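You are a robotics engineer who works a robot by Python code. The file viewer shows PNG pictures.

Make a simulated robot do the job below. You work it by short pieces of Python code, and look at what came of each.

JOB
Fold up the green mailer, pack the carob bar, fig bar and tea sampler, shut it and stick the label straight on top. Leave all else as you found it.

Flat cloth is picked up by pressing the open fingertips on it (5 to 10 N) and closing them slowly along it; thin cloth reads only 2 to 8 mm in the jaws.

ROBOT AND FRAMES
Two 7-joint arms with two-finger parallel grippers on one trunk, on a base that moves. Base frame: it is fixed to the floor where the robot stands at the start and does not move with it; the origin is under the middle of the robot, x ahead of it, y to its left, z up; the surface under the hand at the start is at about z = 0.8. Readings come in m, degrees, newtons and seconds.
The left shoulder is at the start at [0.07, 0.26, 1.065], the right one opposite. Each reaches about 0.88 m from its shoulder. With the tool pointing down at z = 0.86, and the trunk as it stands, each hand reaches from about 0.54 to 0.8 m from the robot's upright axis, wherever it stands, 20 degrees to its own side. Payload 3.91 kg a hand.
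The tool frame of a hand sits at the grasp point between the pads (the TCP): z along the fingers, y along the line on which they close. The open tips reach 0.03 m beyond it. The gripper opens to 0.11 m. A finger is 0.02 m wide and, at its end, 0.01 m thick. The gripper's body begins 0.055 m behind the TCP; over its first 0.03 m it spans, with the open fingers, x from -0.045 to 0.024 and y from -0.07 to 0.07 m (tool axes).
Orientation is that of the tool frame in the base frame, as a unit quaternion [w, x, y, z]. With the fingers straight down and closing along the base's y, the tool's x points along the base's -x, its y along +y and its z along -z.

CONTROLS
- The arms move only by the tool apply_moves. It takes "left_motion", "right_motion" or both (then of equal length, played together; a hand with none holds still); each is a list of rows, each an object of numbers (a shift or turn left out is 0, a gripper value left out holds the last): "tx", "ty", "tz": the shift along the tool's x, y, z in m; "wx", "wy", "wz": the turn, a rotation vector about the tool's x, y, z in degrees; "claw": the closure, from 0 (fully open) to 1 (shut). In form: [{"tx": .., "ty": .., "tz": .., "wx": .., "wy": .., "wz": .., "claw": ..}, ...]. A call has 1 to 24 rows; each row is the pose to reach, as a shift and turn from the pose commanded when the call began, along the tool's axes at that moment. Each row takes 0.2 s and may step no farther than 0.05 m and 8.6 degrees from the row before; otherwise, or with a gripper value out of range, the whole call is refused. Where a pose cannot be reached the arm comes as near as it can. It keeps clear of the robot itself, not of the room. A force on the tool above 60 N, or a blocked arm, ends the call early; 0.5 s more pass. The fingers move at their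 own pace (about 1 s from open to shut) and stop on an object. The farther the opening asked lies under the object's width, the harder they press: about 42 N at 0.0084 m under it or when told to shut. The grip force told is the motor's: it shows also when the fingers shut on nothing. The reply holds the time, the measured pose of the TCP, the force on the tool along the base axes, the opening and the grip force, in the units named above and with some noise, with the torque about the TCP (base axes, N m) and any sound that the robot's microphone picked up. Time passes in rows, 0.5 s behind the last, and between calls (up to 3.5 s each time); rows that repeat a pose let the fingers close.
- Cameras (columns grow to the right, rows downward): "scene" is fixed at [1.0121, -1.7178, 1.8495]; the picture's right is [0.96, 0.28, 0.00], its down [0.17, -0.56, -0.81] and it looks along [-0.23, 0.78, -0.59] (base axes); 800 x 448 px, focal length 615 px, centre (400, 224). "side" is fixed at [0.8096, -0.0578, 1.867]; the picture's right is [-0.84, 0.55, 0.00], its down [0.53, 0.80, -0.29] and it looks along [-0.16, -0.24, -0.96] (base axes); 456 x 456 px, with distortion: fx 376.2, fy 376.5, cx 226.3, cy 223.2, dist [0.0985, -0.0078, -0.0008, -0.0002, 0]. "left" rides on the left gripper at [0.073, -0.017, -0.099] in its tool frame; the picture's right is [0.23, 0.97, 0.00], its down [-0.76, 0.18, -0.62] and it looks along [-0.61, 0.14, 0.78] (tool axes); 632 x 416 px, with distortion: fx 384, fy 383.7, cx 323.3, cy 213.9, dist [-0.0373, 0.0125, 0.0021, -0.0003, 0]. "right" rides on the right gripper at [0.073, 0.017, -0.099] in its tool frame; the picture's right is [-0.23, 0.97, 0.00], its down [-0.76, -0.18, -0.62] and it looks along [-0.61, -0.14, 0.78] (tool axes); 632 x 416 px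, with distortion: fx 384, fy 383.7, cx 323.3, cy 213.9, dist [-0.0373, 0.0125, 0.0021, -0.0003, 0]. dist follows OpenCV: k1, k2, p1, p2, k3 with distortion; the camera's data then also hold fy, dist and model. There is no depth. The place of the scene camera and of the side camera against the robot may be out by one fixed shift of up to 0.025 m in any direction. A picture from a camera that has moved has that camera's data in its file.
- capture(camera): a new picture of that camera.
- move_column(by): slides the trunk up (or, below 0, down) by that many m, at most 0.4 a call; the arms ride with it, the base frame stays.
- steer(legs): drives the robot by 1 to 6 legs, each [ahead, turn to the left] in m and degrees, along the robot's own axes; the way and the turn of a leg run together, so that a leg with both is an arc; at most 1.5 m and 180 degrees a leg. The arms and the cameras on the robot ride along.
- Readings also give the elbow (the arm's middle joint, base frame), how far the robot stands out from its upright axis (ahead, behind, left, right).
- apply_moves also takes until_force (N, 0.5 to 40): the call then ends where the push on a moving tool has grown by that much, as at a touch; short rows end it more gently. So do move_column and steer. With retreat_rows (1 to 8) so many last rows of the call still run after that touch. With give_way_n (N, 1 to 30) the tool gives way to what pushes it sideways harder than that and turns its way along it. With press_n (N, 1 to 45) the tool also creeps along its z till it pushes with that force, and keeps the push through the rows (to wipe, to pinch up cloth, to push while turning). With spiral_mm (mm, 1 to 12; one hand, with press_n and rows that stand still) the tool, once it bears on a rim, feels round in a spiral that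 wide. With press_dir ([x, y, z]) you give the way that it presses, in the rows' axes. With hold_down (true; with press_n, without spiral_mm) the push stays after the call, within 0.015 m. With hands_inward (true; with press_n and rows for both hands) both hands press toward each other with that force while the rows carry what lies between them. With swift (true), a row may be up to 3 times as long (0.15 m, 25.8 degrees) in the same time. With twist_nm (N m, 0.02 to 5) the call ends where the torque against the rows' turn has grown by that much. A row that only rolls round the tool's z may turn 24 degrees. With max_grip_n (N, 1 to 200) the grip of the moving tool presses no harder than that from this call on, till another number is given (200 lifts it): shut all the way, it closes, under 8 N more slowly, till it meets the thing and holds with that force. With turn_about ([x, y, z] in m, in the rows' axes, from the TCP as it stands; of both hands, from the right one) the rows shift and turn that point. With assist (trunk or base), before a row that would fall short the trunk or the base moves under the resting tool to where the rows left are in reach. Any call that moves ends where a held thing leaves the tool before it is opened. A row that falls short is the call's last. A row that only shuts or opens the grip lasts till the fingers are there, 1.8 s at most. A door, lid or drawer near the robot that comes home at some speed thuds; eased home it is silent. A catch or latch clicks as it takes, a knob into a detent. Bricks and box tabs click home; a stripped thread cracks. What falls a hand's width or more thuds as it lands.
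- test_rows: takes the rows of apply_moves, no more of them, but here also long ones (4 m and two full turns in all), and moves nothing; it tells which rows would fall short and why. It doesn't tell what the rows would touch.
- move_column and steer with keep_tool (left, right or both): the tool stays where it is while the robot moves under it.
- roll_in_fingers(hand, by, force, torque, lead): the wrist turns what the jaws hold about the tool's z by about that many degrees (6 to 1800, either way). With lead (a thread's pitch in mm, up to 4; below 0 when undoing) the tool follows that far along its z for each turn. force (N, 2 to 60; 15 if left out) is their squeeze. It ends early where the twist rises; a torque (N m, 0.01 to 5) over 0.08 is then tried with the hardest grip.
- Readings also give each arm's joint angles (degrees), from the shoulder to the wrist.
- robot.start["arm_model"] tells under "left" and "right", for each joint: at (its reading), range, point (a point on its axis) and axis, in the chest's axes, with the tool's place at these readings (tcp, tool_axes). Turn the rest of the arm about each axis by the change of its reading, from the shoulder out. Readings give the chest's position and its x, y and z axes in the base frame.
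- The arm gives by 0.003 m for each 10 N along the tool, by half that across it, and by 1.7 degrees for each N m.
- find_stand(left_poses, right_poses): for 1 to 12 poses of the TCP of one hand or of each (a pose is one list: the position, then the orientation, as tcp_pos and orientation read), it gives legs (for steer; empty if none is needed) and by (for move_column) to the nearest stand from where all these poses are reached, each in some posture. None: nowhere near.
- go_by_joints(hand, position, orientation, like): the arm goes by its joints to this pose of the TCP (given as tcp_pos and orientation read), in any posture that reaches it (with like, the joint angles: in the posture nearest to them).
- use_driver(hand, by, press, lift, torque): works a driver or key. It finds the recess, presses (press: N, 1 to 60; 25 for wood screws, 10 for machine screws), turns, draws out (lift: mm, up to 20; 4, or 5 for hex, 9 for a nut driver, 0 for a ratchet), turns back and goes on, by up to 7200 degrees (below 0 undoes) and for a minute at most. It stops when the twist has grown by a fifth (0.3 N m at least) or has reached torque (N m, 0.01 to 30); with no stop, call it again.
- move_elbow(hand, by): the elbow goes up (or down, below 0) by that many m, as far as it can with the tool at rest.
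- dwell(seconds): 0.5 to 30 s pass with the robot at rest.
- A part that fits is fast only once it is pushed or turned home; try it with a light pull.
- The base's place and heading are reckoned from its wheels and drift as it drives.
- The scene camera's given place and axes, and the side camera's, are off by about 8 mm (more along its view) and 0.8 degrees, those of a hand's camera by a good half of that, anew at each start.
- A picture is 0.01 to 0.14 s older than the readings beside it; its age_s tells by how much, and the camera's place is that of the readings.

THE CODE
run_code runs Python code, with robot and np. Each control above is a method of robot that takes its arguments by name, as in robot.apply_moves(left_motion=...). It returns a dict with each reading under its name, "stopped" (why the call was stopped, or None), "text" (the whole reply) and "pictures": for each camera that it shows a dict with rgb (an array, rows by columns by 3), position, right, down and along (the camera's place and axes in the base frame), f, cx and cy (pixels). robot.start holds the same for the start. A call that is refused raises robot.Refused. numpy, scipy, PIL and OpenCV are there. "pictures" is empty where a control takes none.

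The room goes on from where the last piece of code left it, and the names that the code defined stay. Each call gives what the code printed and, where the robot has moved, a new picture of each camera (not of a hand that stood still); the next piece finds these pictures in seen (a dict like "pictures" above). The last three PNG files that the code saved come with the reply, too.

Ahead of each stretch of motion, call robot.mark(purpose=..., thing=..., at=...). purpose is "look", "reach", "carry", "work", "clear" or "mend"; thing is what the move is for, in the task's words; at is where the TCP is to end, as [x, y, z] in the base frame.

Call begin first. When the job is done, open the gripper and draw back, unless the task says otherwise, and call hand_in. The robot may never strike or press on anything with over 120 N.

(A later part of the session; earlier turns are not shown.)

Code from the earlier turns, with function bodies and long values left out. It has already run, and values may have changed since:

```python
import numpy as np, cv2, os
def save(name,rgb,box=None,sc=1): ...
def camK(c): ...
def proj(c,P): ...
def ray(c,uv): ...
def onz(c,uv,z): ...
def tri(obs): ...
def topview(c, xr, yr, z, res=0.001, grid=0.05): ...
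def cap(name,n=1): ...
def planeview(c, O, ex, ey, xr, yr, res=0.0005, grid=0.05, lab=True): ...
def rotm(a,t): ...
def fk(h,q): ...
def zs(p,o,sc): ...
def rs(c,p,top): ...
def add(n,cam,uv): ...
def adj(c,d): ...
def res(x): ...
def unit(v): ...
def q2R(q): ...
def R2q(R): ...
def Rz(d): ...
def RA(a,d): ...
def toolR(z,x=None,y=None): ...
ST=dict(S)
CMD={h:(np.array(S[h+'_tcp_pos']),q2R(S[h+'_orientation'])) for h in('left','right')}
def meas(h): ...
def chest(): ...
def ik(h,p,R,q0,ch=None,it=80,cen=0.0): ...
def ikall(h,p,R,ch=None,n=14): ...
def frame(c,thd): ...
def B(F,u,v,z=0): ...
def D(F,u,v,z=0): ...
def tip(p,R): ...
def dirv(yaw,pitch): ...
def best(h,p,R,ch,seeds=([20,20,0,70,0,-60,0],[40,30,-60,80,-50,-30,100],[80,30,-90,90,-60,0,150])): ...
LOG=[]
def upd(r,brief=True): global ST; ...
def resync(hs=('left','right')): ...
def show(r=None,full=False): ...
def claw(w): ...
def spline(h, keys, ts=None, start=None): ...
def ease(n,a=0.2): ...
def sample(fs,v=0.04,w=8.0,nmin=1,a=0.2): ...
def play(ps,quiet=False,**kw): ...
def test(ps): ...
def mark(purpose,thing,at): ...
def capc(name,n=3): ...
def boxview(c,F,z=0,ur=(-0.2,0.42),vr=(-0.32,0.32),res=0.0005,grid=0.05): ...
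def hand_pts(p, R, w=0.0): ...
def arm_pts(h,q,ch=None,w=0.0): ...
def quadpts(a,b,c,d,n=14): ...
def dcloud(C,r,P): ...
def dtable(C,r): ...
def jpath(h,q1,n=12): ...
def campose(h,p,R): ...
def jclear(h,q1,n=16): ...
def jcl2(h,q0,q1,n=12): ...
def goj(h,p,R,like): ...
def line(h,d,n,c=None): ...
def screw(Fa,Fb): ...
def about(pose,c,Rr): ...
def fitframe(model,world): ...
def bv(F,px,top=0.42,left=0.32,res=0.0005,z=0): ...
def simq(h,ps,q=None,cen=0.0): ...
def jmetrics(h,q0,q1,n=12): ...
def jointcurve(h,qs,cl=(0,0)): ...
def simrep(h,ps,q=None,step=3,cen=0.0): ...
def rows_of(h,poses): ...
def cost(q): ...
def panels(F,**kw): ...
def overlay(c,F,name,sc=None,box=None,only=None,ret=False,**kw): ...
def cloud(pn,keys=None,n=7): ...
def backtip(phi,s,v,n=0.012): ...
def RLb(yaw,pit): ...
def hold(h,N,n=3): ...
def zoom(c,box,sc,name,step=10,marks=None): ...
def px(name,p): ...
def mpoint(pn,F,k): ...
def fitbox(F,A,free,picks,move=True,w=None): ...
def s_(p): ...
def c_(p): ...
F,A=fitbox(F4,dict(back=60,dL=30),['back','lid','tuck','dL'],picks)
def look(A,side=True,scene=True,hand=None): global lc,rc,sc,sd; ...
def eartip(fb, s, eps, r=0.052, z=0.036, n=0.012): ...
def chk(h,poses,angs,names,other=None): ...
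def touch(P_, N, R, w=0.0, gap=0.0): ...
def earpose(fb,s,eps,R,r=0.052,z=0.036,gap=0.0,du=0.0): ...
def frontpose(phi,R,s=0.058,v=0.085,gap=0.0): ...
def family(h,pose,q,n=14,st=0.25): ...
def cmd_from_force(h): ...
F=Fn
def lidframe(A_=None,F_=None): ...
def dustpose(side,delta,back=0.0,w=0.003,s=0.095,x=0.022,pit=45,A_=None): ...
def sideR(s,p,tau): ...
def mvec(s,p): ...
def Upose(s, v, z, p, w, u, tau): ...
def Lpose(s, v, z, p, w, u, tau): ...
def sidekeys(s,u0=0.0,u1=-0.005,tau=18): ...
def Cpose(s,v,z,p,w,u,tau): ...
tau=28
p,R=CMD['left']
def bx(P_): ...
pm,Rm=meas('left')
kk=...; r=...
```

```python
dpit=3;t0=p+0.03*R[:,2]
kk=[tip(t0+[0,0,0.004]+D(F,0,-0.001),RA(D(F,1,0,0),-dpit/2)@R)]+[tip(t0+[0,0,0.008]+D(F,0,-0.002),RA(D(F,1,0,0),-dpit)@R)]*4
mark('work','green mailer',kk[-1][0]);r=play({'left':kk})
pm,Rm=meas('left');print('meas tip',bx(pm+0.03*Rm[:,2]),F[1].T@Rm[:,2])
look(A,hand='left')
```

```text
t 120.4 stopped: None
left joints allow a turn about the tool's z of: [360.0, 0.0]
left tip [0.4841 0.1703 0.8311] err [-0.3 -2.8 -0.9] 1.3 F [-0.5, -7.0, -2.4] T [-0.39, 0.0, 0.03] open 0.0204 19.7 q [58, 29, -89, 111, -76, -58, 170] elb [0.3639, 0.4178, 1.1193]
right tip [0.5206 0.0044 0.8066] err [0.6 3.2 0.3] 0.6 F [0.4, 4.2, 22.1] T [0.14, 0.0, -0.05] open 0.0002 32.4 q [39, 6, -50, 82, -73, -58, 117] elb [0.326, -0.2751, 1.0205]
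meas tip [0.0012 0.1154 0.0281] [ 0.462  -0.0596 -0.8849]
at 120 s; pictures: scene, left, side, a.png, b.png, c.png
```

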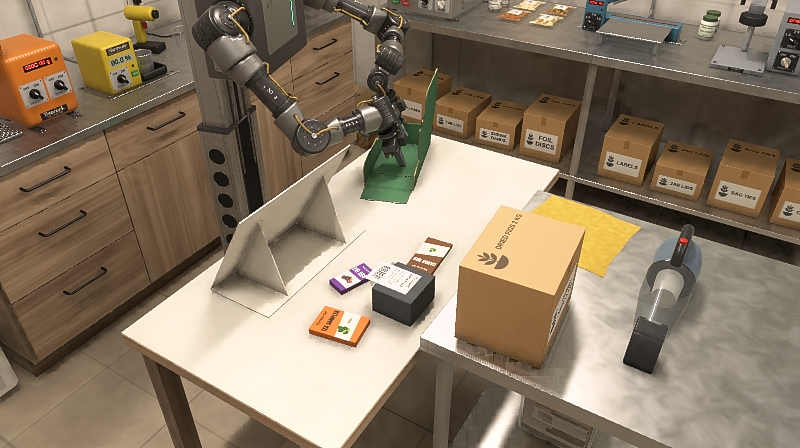

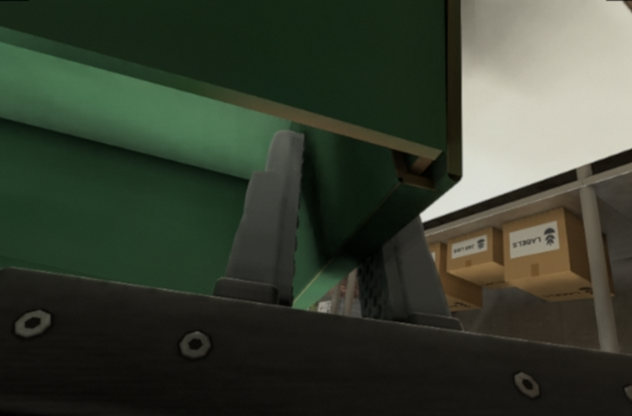

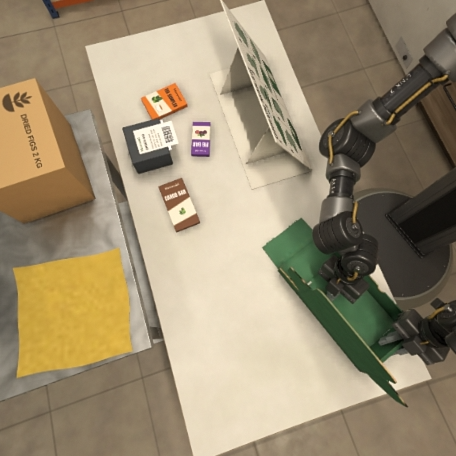

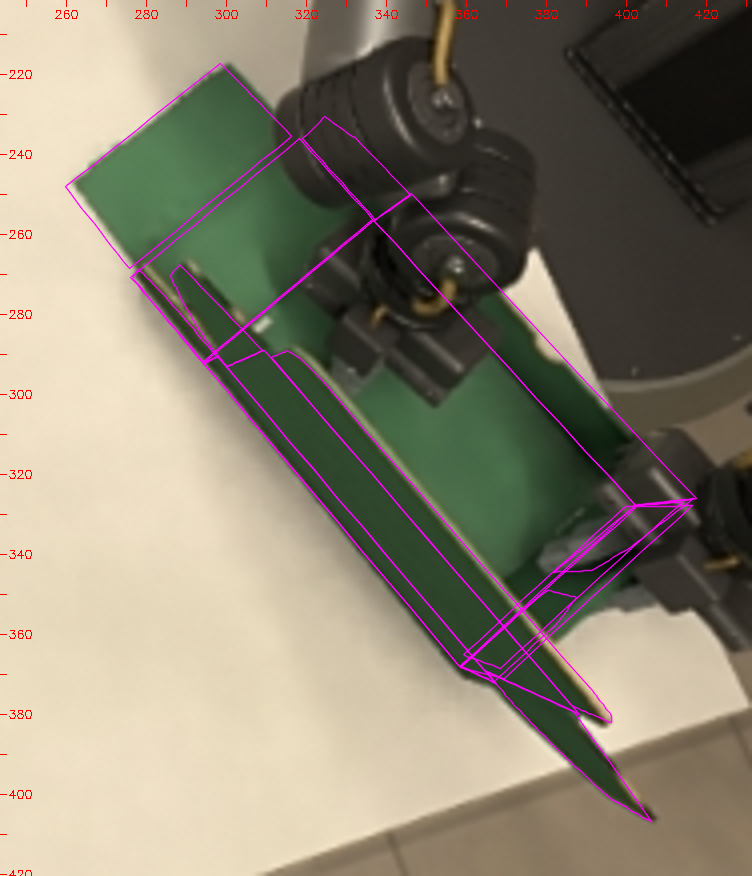

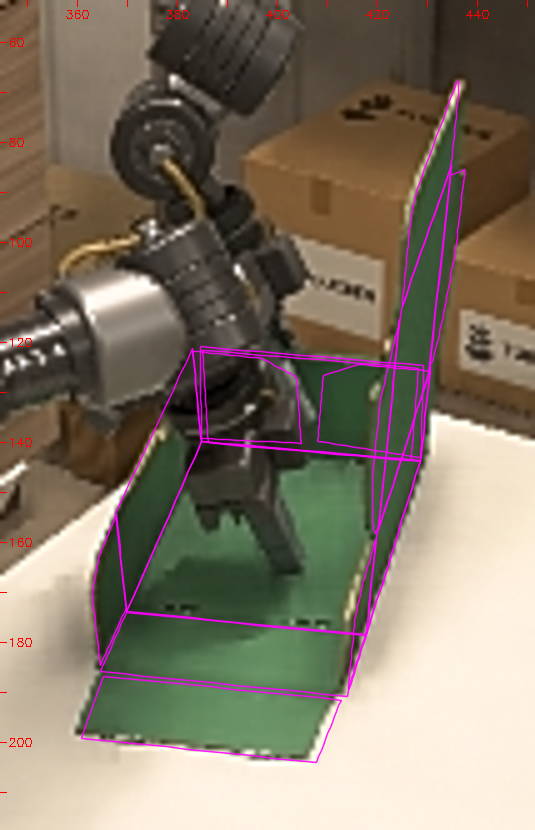

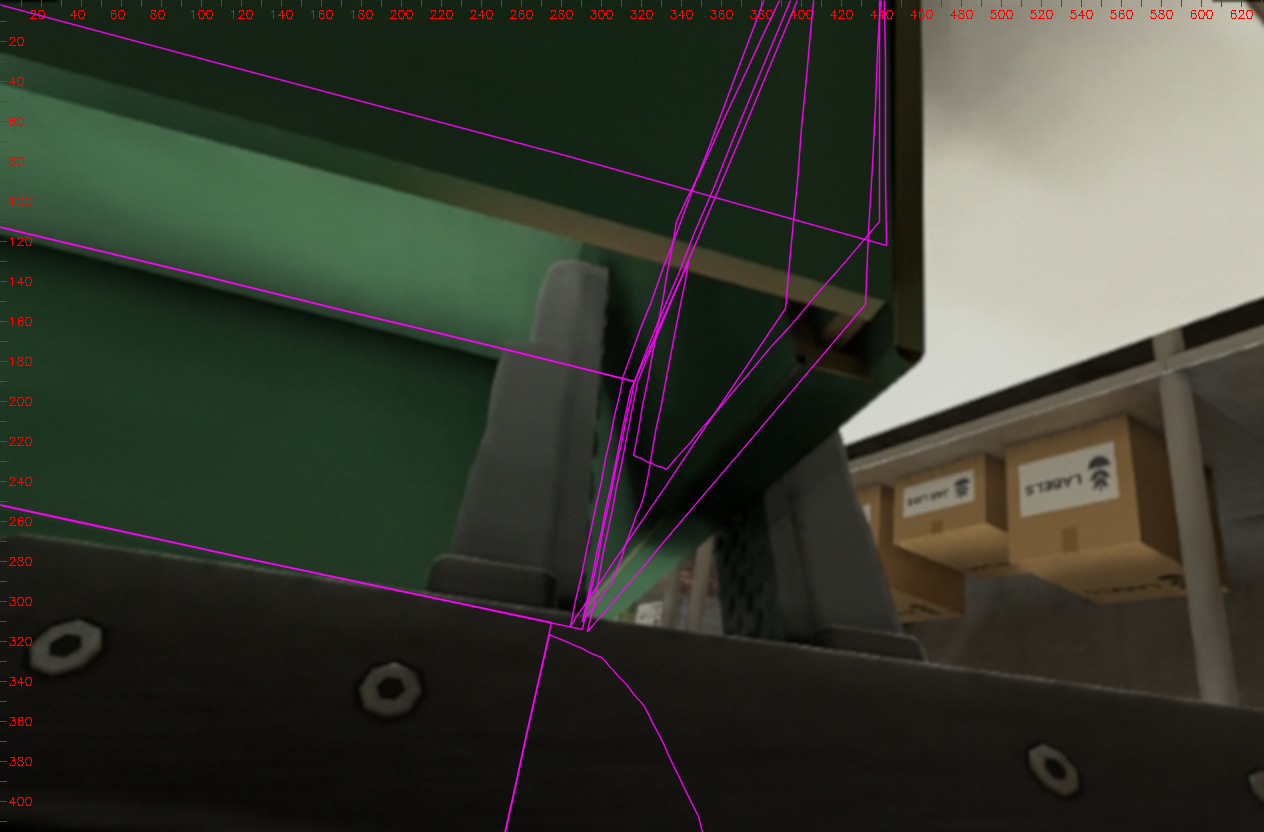

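```python
p,R=CMD['left']
kk=[(p+D(F,0,0.001),R,1.0)]*5
mark('work','green mailer',kk[-1][0]);r=play({'left':kk},max_grip_n=200)
pm,Rm=meas('left');print('meas tip',bx(pm+0.03*Rm[:,2]),F[1].T@Rm[:,2])
look(A,hand='left')
```

```text
t 121.5 stopped: None
left joints allow a turn about the tool's z of: [360.0, 0.0]
left tip [0.4851 0.1739 0.8314] err [ 0.7 -0.2 -0.6] 1.2 F [-0.6, -4.0, 1.1] T [-0.44, -0.12, -0.02] open 0.0145 38.5 q [58, 30, -89, 111, -76, -58, 169] elb [0.361, 0.42, 1.1201]
right tip [0.5205 0.0044 0.8066] err [0.5 3.2 0.3] 0.5 F [1.9, 2.6, 23.5] T [0.13, -0.05, -0.02] open 0.0002 32.0 q [39, 6, -50, 81, -73, -58, 117] elb [0.3219, -0.2797, 1.0223]
meas tip [0.0026 0.1189 0.0284] [ 0.4655 -0.0582 -0.8831]
at 122 s; pictures: scene, left, side, a.png, b.png, c.png
```

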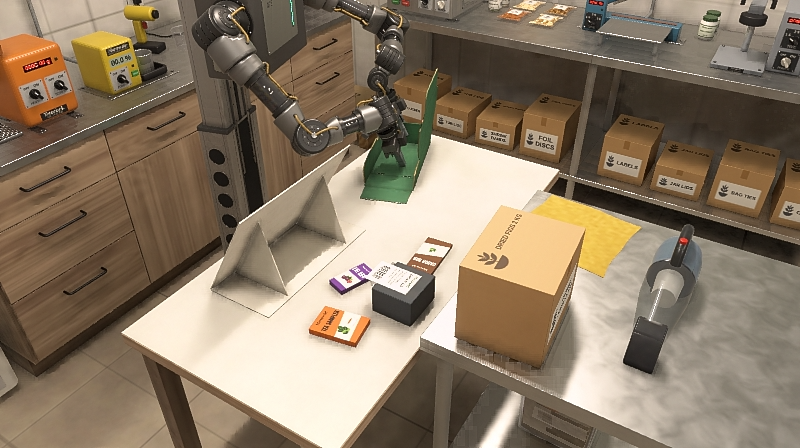

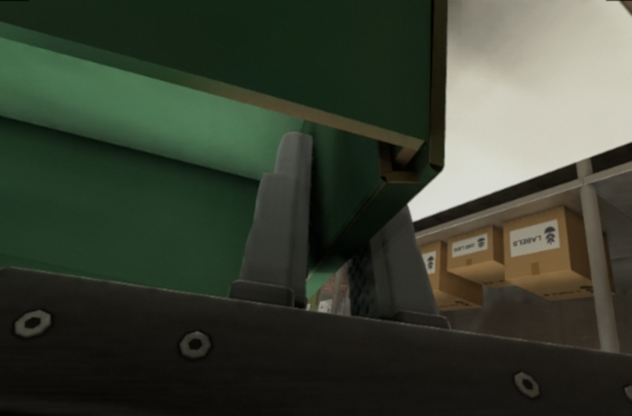

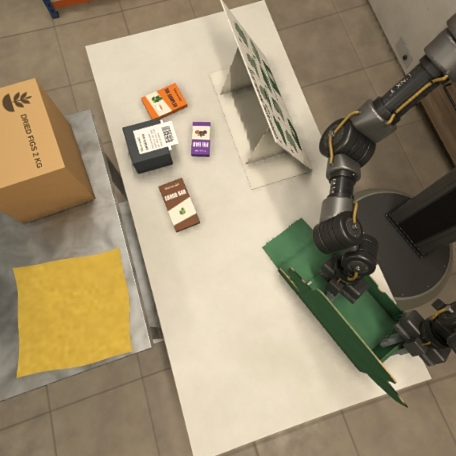

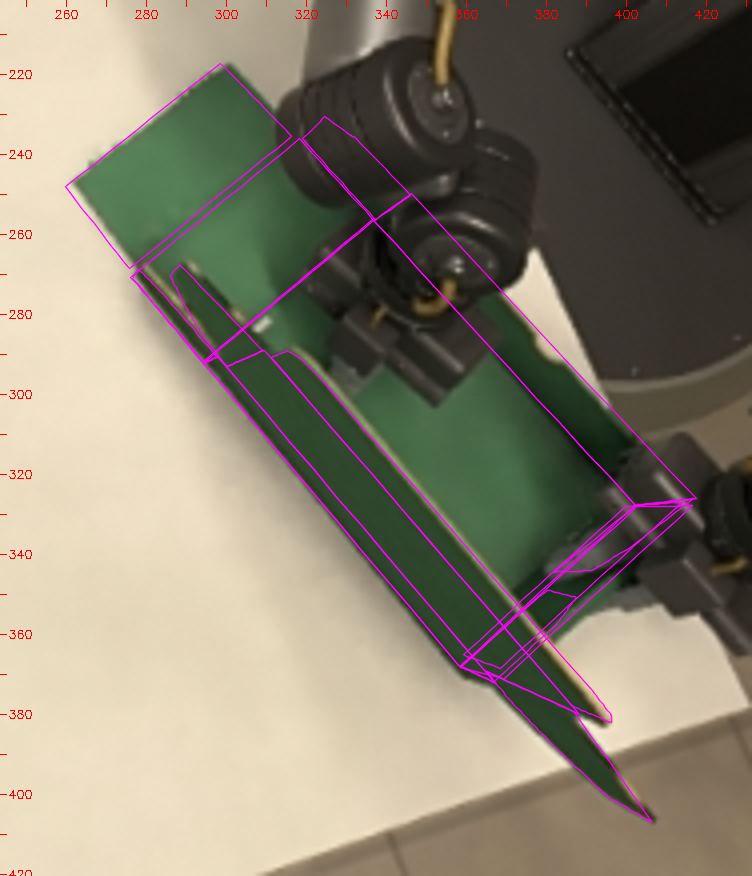

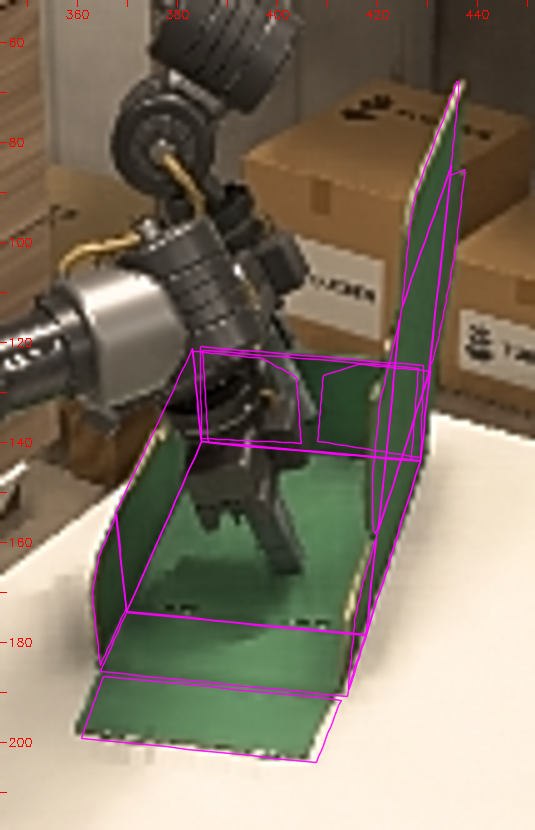

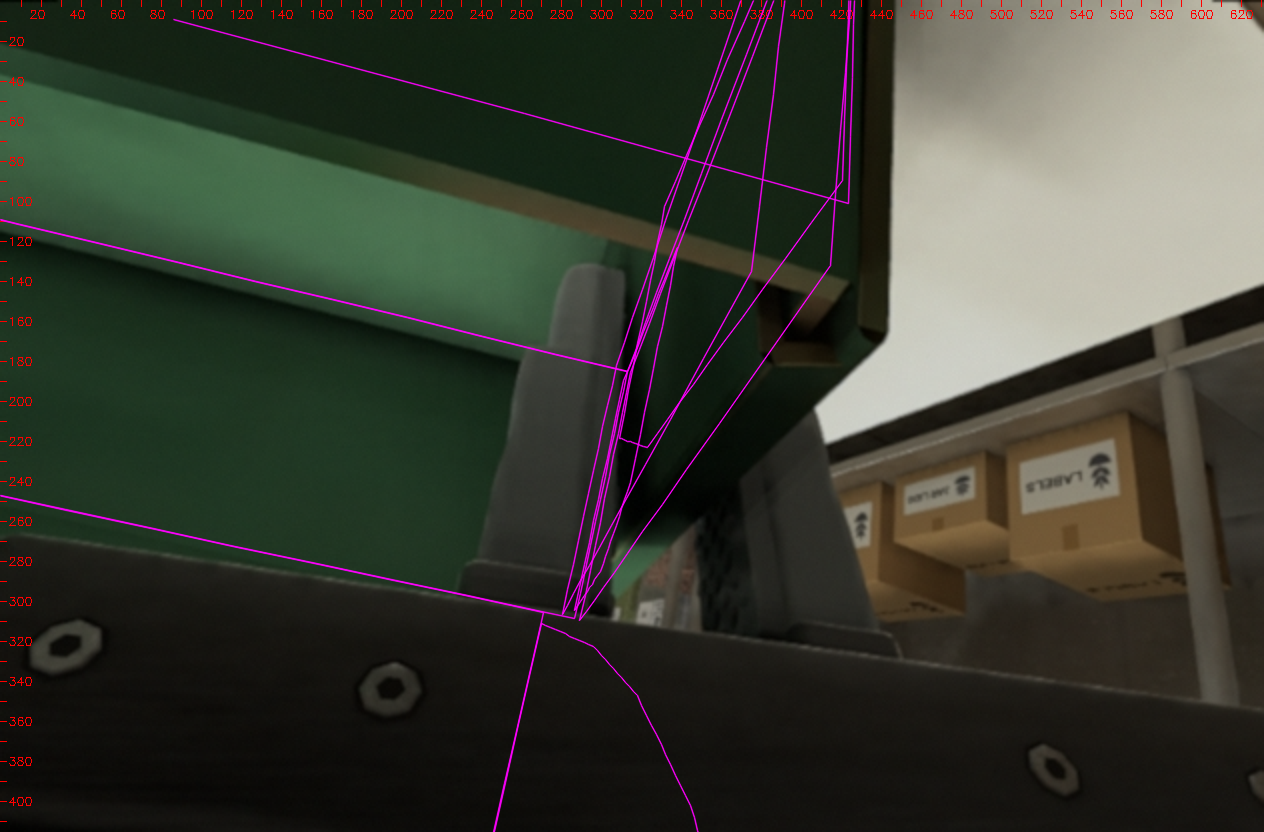

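```python
mark('work','green mailer',CMD['left'][0])
r=upd(robot.move_column(by=0.08,keep_tool='both'));show(r);print(r['text'])
```

```text
t 123.3 stopped: None
left tip [0.4848 0.1753 0.8318] err [ 0.2  1.1 -0.3] 1.1 F [0.5, -1.5, 4.0] T [-0.1, -0.14, -0.31] open 0.0117 27.0 q [53, 31, -97, 101, -44, -60, 143] elb [0.3405, 0.4289, 1.1709]
right tip [0.5206 0.0044 0.8066] err [0.5 3.2 0.3] 0.6 F [0.9, 0.0, 24.7] T [0.08, -0.04, 0.07] open 0.0002 32.4 q [37, 8, -60, 72, -49, -51, 99] elb [0.3076, -0.2841, 1.0867]
clock: 123.3
left_tcp_pos: [0.4705, 0.1756, 0.8582]
left_orientation: [0.245, -0.048, 0.968, -0.017]
left_contact_force: [0.5, -1.5, 4.0]
left_torque: [-0.1, -0.14, -0.31]
left_opening: 0.0117
left_finger_force: 27.0
left_joint angles: [52.9, 31.0, -97.2, 101.1, -44.2, -59.5, 142.7]
left_elbow: [0.3405, 0.4289, 1.1709]
right_tcp_pos: [0.5122, -0.0029, 0.8345]
right_orientation: [0.151, -0.07, 0.979, 0.114]
right_contact_force: [0.9, 0.0, 24.7]
right_still pressing with: 24
right_torque: [0.08, -0.04, 0.07]
right_opening: 0.0002
right_finger_force: 32.4
right_joint angles: [36.8, 7.8, -60.3, 71.7, -48.8, -51.0, 99.4]
right_elbow: [0.3076, -0.2841, 1.0867]
trunk travel left (down, up): [-0.891, 0.049]
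robot x, y, heading: [0.0024, 0.0003, 0.3]
stands out: [0.541, 0.284, 0.497, 0.366]
chest position: [-0.0026, -0.001, 1.3786]
chest axes: [[1.0, -0.0001, 0.0024], [0.0001, 1.0, 0.0002], [-0.0024, -0.0002, 1.0]]
at 123 s; pictures: scene, side
```

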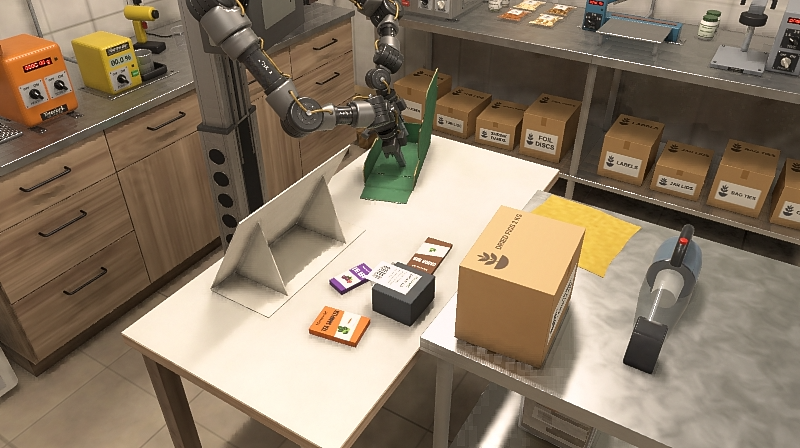

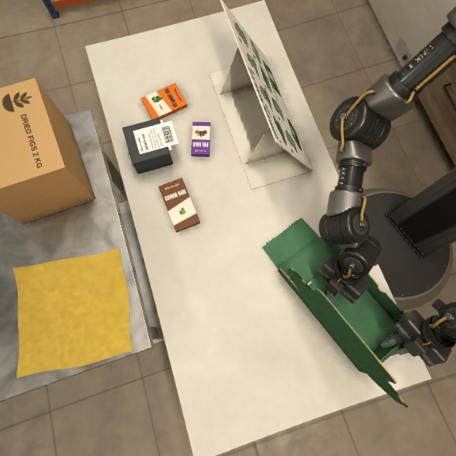

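```python
pm,Rm=meas('left');tb=bx(pm+0.03*Rm[:,2]);print(tb,F[1].T@Rm)
CMD['left']=(pm-[0,0,0.001],Rm)
Rn=RA(D(F,1,0,0),4.3)@Rm
kk=[tip(B(F,tb[0],tb[1]+0.0016*t,tb[2]-0.0005),RA(D(F,1,0,0),4.3*t)@Rm)+(1.0,) for t in(0.35,0.7,1,1,1,1)]
print(F[1].T@Rn[:,2])
mark('work','green mailer',kk[-1][0]);r=play({'left':kk})
pm,Rm=meas('left');print('meas tip',bx(pm+0.03*Rm[:,2]),F[1].T@Rm)
look(A,hand='left')
```

```text
[0.0024 0.1203 0.0288] [[-0.881   0.0145  0.4728]
 [-0.014   0.9983 -0.0566]
 [-0.4729 -0.0565 -0.8793]]
[ 0.4728  0.0095 -0.8811]
t 124.8 stopped: None
left joints allow a turn about the tool's z of: [360.0, -200.0]
left tip [0.4845 0.1768 0.8323] err [-0.1  0.2  0.9] 0.6 F [0.6, -0.6, -0.9] T [-0.59, -0.3, -0.44] open 0.0088 35.9 q [52, 28, -95, 100, -53, -62, 147] elb [0.3439, 0.4167, 1.1636]
right tip [0.5205 0.0044 0.8065] err [0.5 3.2 0.2] 0.5 F [-0.6, -1.1, 26.5] T [-0.01, 0.01, 0.01] open 0.0002 32.1 q [37, 8, -60, 72, -49, -51, 100] elb [0.3076, -0.2841, 1.0867]
meas tip [0.0023 0.1218 0.0293] [[-0.8813  0.0169  0.4722]
 [ 0.0187  0.9998 -0.0008]
 [-0.4722  0.0082 -0.8815]]
at 125 s; pictures: scene, left, side, a.png, b.png, c.png
```

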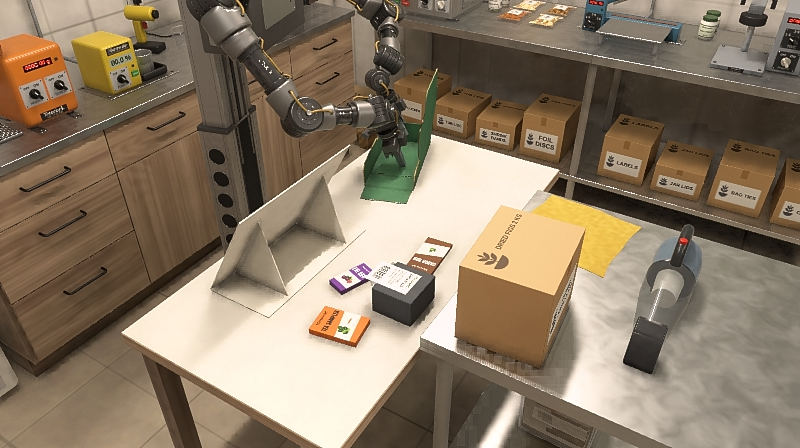

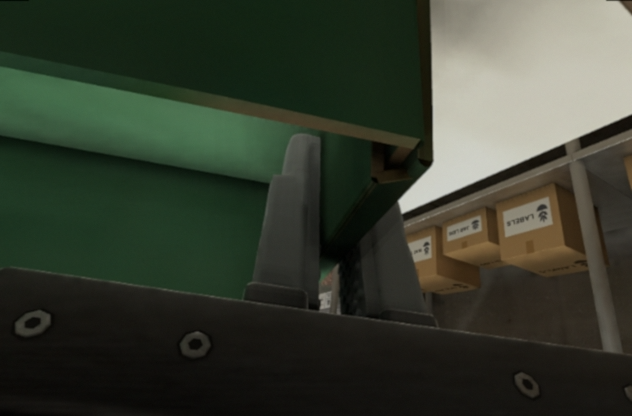

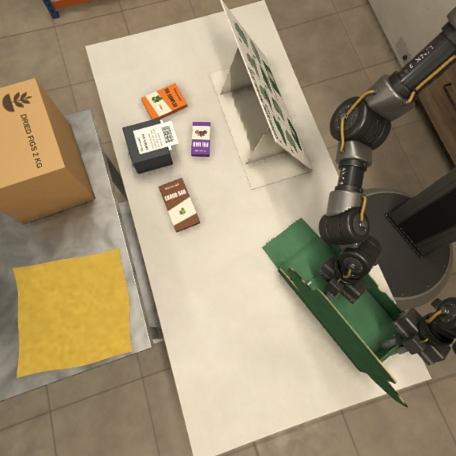

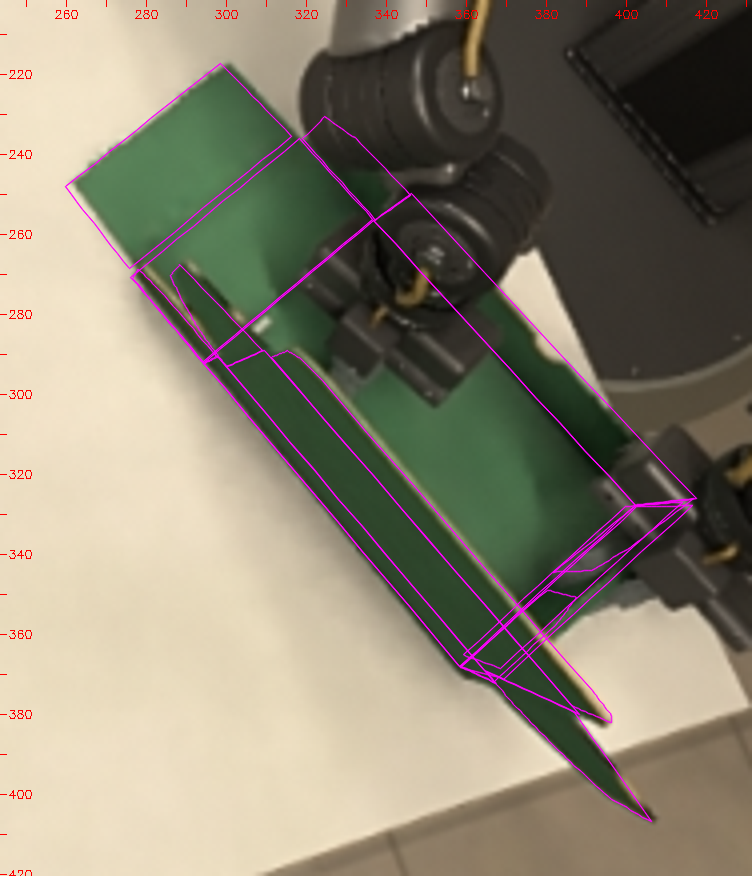

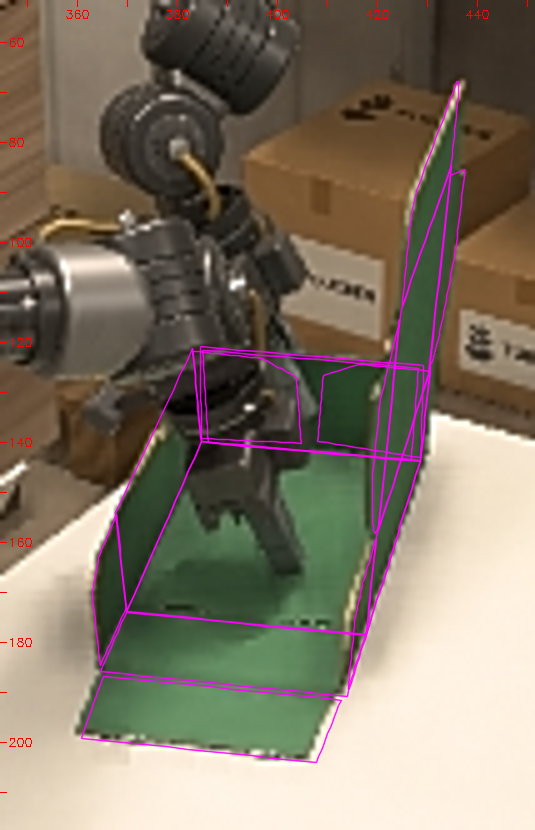

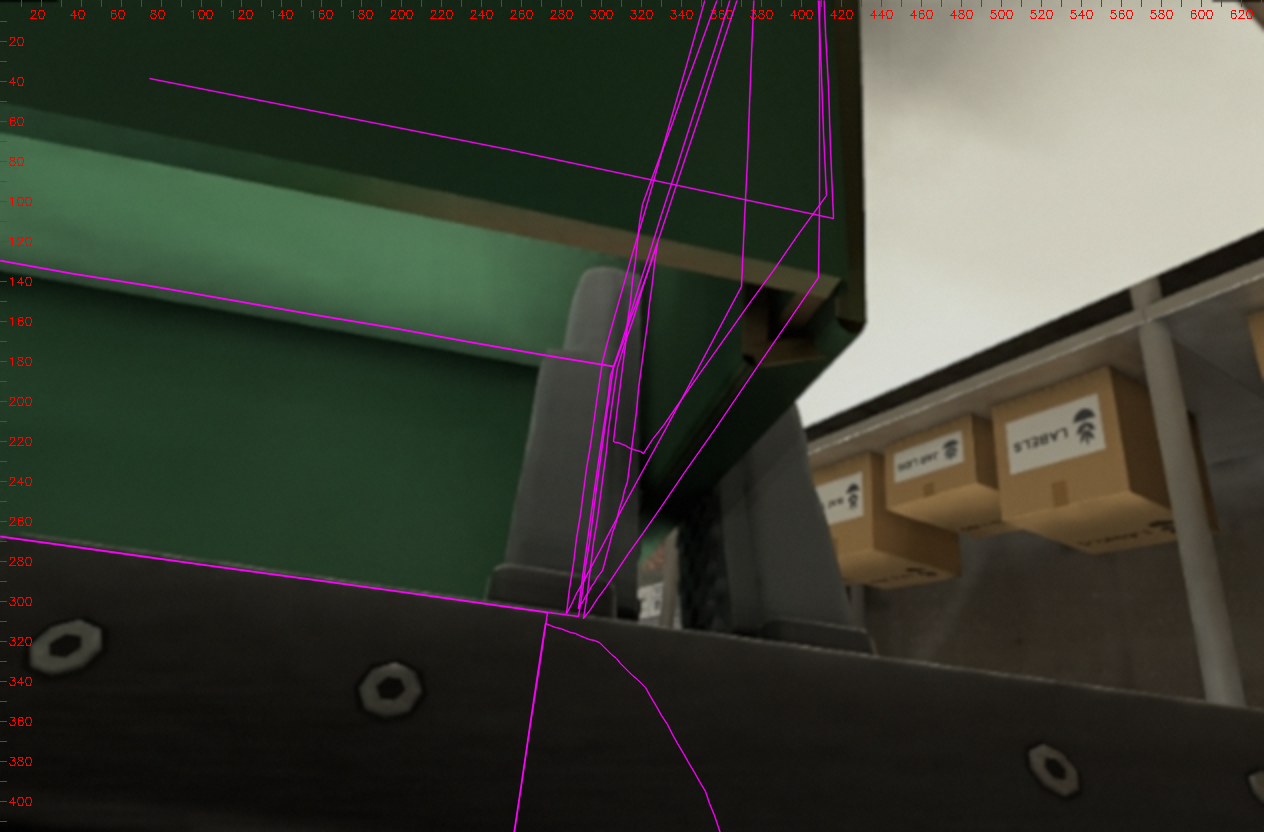

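```python
p,R=CMD['left'];c=B(F,-0.022,0.1218,0.076)
kk=[about((p,R),c,RA(D(F,1,0,0),a))+(1.0,) for a in(1,2,3,3,3)]
mark('work','green mailer',kk[-1][0]);r=play({'left':kk})
pm,Rm=meas('left');print('meas tip',bx(pm+0.03*Rm[:,2]),F[1].T@Rm[:,2])
lc=cap('left');zoom(lc,(280,90,480,260),6,'c.png')
```

```text
t 125.8 stopped: None
left joints allow a turn about the tool's z of: [360.0, -210.0]
left tip [0.4845 0.1755 0.8332] err [ 0.1 -2.7  1.8] 2.4 F [-0.5, -3.7, -1.6] T [-1.34, -0.35, -0.66] open 0.0089 37.4 q [52, 28, -94, 99, -57, -63, 149] elb [0.3431, 0.4093, 1.1594]
right tip [0.5205 0.0043 0.8069] err [0.5 3.1 0.6] 0.5 F [-0.2, 0.6, 25.8] T [0.05, 0.02, 0.03] open 0.0002 32.7 q [37, 8, -60, 72, -49, -51, 100] elb [0.3076, -0.2841, 1.0867]
meas tip [0.0022 0.1205 0.0302] [ 0.4717  0.0163 -0.8816]
at 126 s; pictures: scene, side, c.png
```

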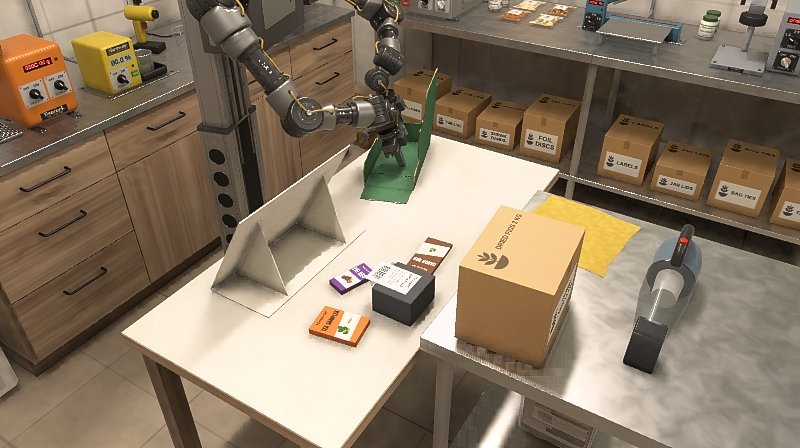

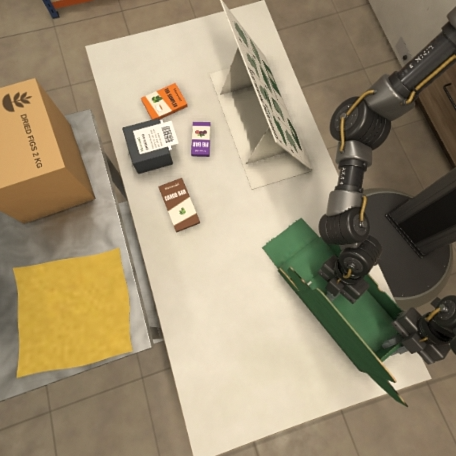

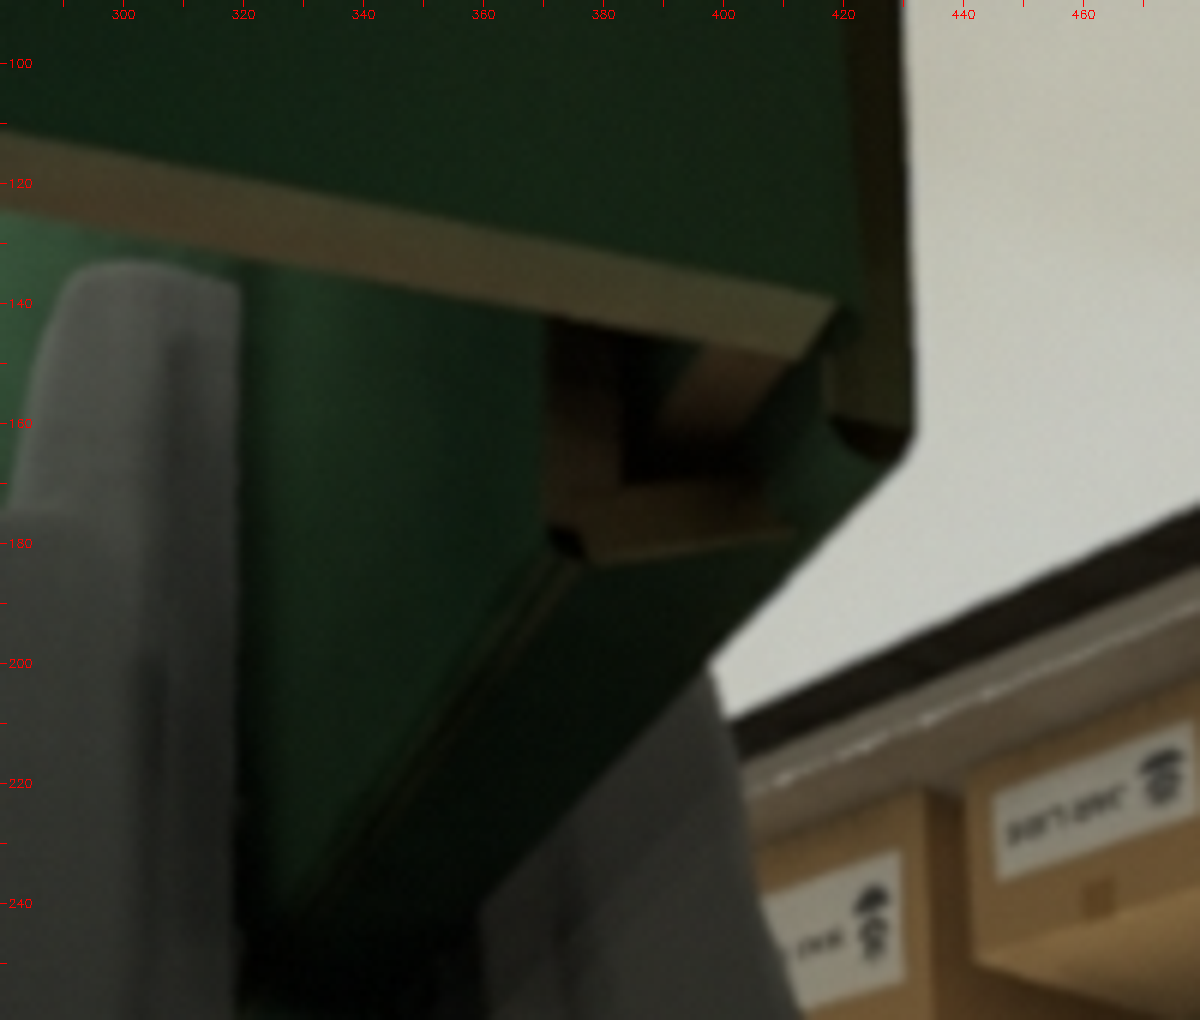

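```python
p,R=CMD['left']
kk=[about((p,R),c,RA(D(F,1,0,0),a))+(cl,) for a,cl in((-0.5,claw(0.006)),(-1.5,claw(0.009)),(-2.5,claw(0.012)),(-3,claw(0.016)),(-3,claw(0.016)))]
mark('work','green mailer',kk[-1][0]);r=play({'left':kk})
pm,Rm=meas('left');print('meas tip',bx(pm+0.03*Rm[:,2]),F[1].T@Rm[:,2])
lc=cap('left');zoom(lc,(280,90,480,260),6,'c.png')
rc=cap('right');sc=capc('scene',6);zoom(sc,(370,105,440,165),14,'b.png')
```

```text
t 126.9 stopped: None
left joints allow a turn about the tool's z of: [360.0, -200.0]
left tip [0.4856 0.1775 0.83  ] err [ 1.4  0.2 -1.2] 1.1 F [0.0, 0.2, 0.4] T [-0.02, -0.01, 0.01] open 0.0159 0.1 q [52, 28, -93, 98, -57, -62, 149] elb [0.3446, 0.4073, 1.1616]
right tip [0.5202 0.0041 0.8066] err [0.3 3.  0.3] 0.4 F [0.1, -0.7, 23.9] T [0.07, 0.01, -0.04] open 0.0002 32.3 q [37, 8, -60, 72, -49, -51, 100] elb [0.3076, -0.2841, 1.0867]
meas tip [0.0035 0.1224 0.027 ] [ 0.4624  0.0231 -0.8864]
at 127 s; pictures: scene, left, side, c.png, b.png
```

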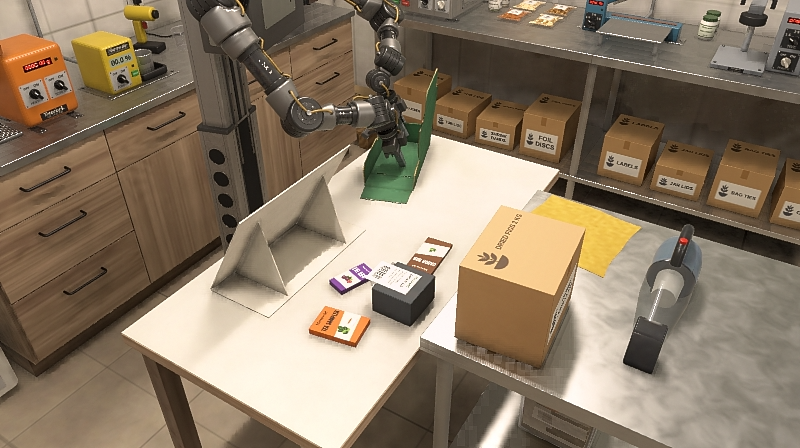

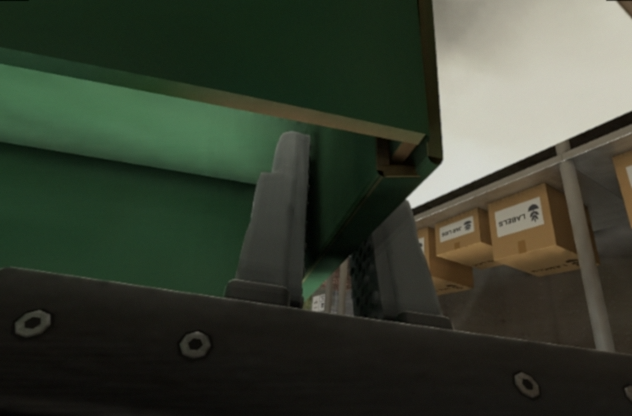

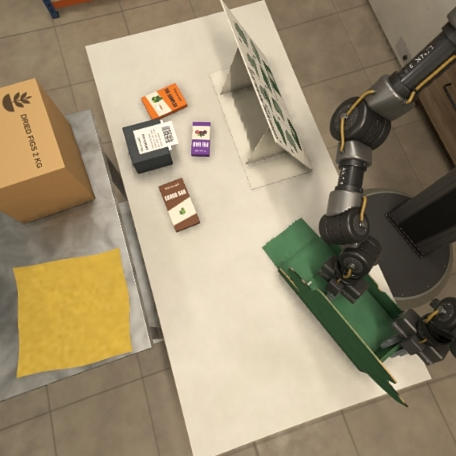

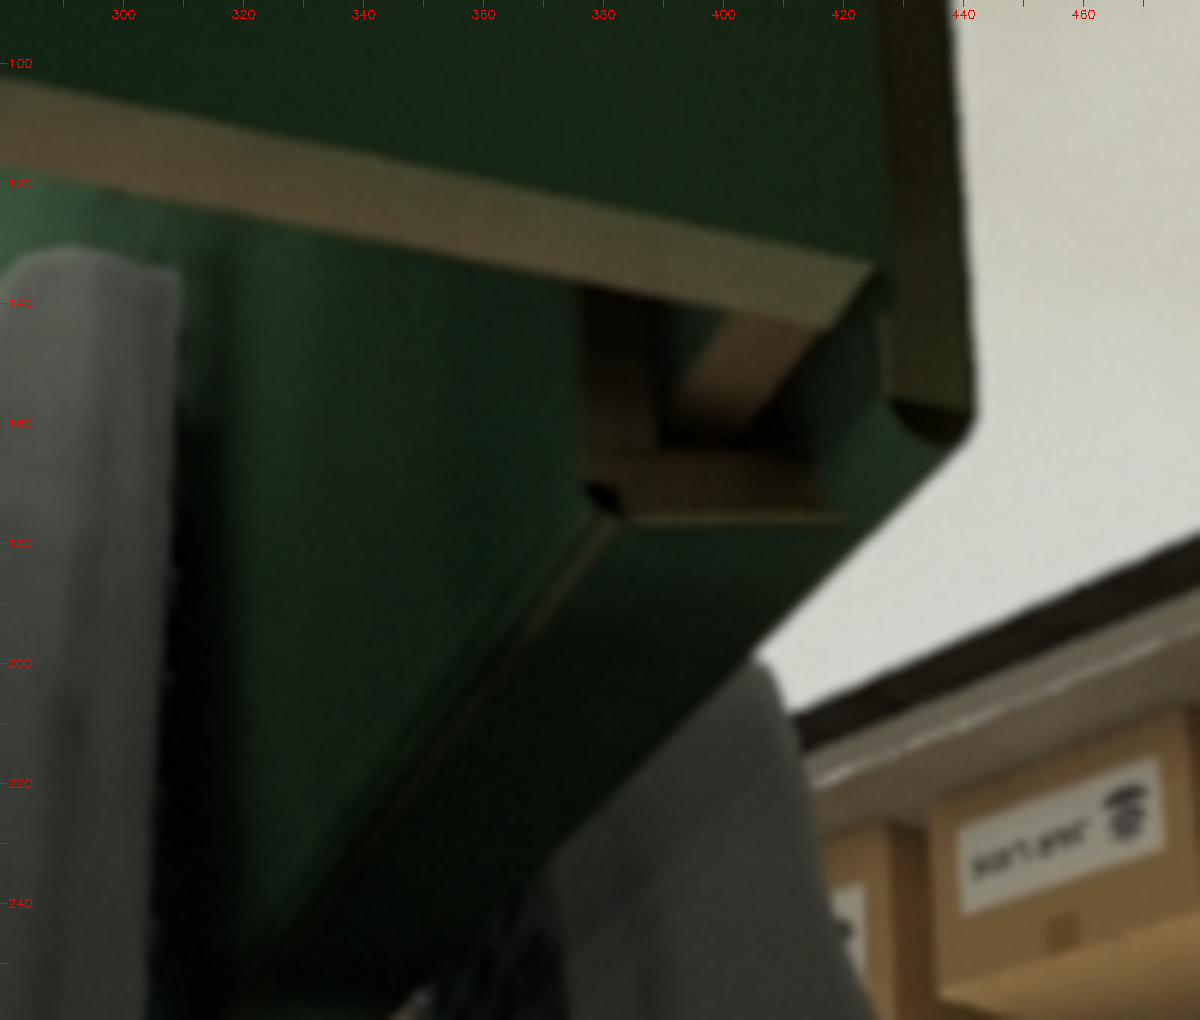

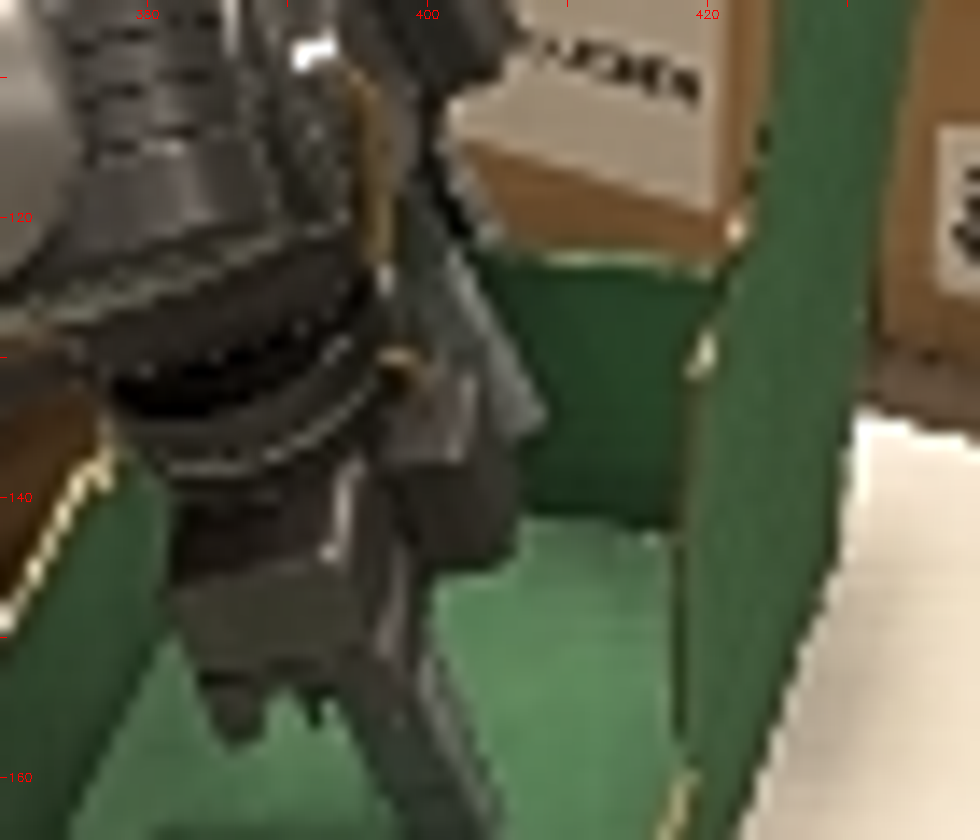

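```python
print({k for l in LOG for k in l.keys() if not k.startswith(('left_','right_'))})
resync(['left'])
kk=[Cpose(1,0.1215,0.022,92,0.02,0.002,23),Cpose(1,0.1215,0.015,93,0.02,0.001,18),Cpose(1,0.1225,0.0105,93.5,0.02,0.0,15)]
ps=sample({'left':spline('left',kk)},v=0.008,w=4)['left'];print(len(ps))
Cr,rr=arm_pts('right',np.array(ST['right_joint angles']))
r=test({'left':ps+[(ps[-1][0]+D(F,0,0.008),ps[-1][1])]});chk('left',kk,[{}]*3,('front','lid','base','dL'),(Cr,rr))
```

```text
{'trunk travel left (down, up)', "left joints allow a turn about the tool's z of", 'stopped in row 11 (left hand)', 'stands out', 'chest position', 'left hand out of reach, approached as far as the arm can', "right joints allow a turn about the tool's z of", 'clock', 'robot x, y, heading', 'chest axes', 'text', 'stopped', 'stopped in row 9 (right hand)'}
4
every row is in reach
{} {'front': 0.034, 'lid': 0.082, 'base': 0.021, 'dL': 0.082} table 0.023 other 0.051
{} {'front': 0.032, 'lid': 0.073, 'base': 0.014, 'dL': 0.073} table 0.016 other 0.048
{} {'front': 0.03, 'lid': 0.069, 'base': 0.01, 'dL': 0.068} table 0.011 other 0.047
at 127 s; pictures: scene, side
```

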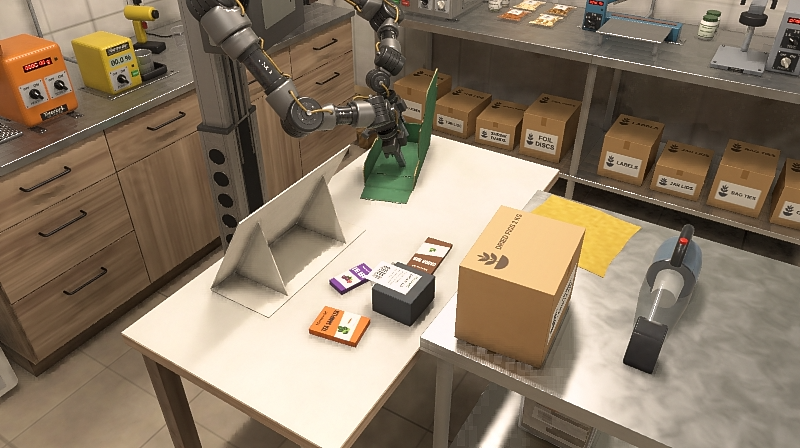

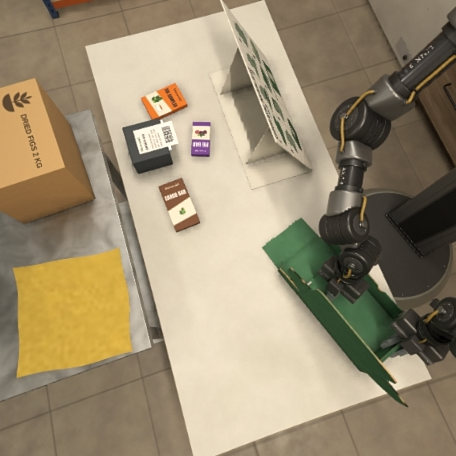

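```python
mark('work','green mailer',ps[-1][0]);r=play({'left':ps})
lc1=cap('left');a1=zoom(lc1,(270,0,470,260),4,'a.png')
p,R,cl=ps[-1]
kk=[(p+D(F,0,d),R) for d in(0.003,0.005,0.007,0.009,0.010,0.010,0.010)]
r=play({'left':kk})
pm,Rm=meas('left');print('meas tip',bx(pm+0.03*Rm[:,2]),F[1].T@Rm[:,2])
lc=cap('left');a2=zoom(lc,(270,0,470,260),4,'a.png');save('a.png',np.concatenate([a1,a2],1))
```

```text
t 128.2 stopped: None
left joints allow a turn about the tool's z of: [350.0, -220.0]
left tip [0.4816 0.1778 0.8145] err [-0.6  0.6  1. ] 0.1 F [0.4, -0.8, 0.2] T [0.03, -0.01, 0.04] open 0.0199 0.0 q [52, 24, -88, 88, -69, -48, 151] elb [0.3554, 0.3845, 1.1605]
right tip [0.5202 0.0042 0.8066] err [0.3 3.  0.3] 0.5 F [0.0, -0.4, 23.3] T [0.04, -0.01, 0.02] open 0.0002 32.7 q [37, 8, -60, 72, -49, -51, 100] elb [0.3076, -0.2841, 1.0867]
t 129.7 stopped: None
left joints allow a turn about the tool's z of: [350.0, -220.0] | heard: click, click
left tip [0.4812 0.182  0.8159] err [ 0.  -4.8  2.4] 0.9 F [2.7, -8.3, -1.7] T [-0.25, -0.02, -0.11] open 0.0213 5.0 q [53, 25, -89, 89, -66, -48, 150] elb [0.3516, 0.3911, 1.1649]
right tip [0.5203 0.0042 0.8065] err [0.4 2.9 0.2] 0.7 F [0.1, 0.5, 24.1] T [0.02, 0.04, 0.03] open 0.0002 31.9 q [37, 8, -60, 71, -48, -51, 99] elb [0.306, -0.286, 1.0882]
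meas tip [-0.0004  0.1273  0.0129] [ 0.2605  0.0432 -0.9645]
at 130 s; pictures: scene, left, side, a.png
```

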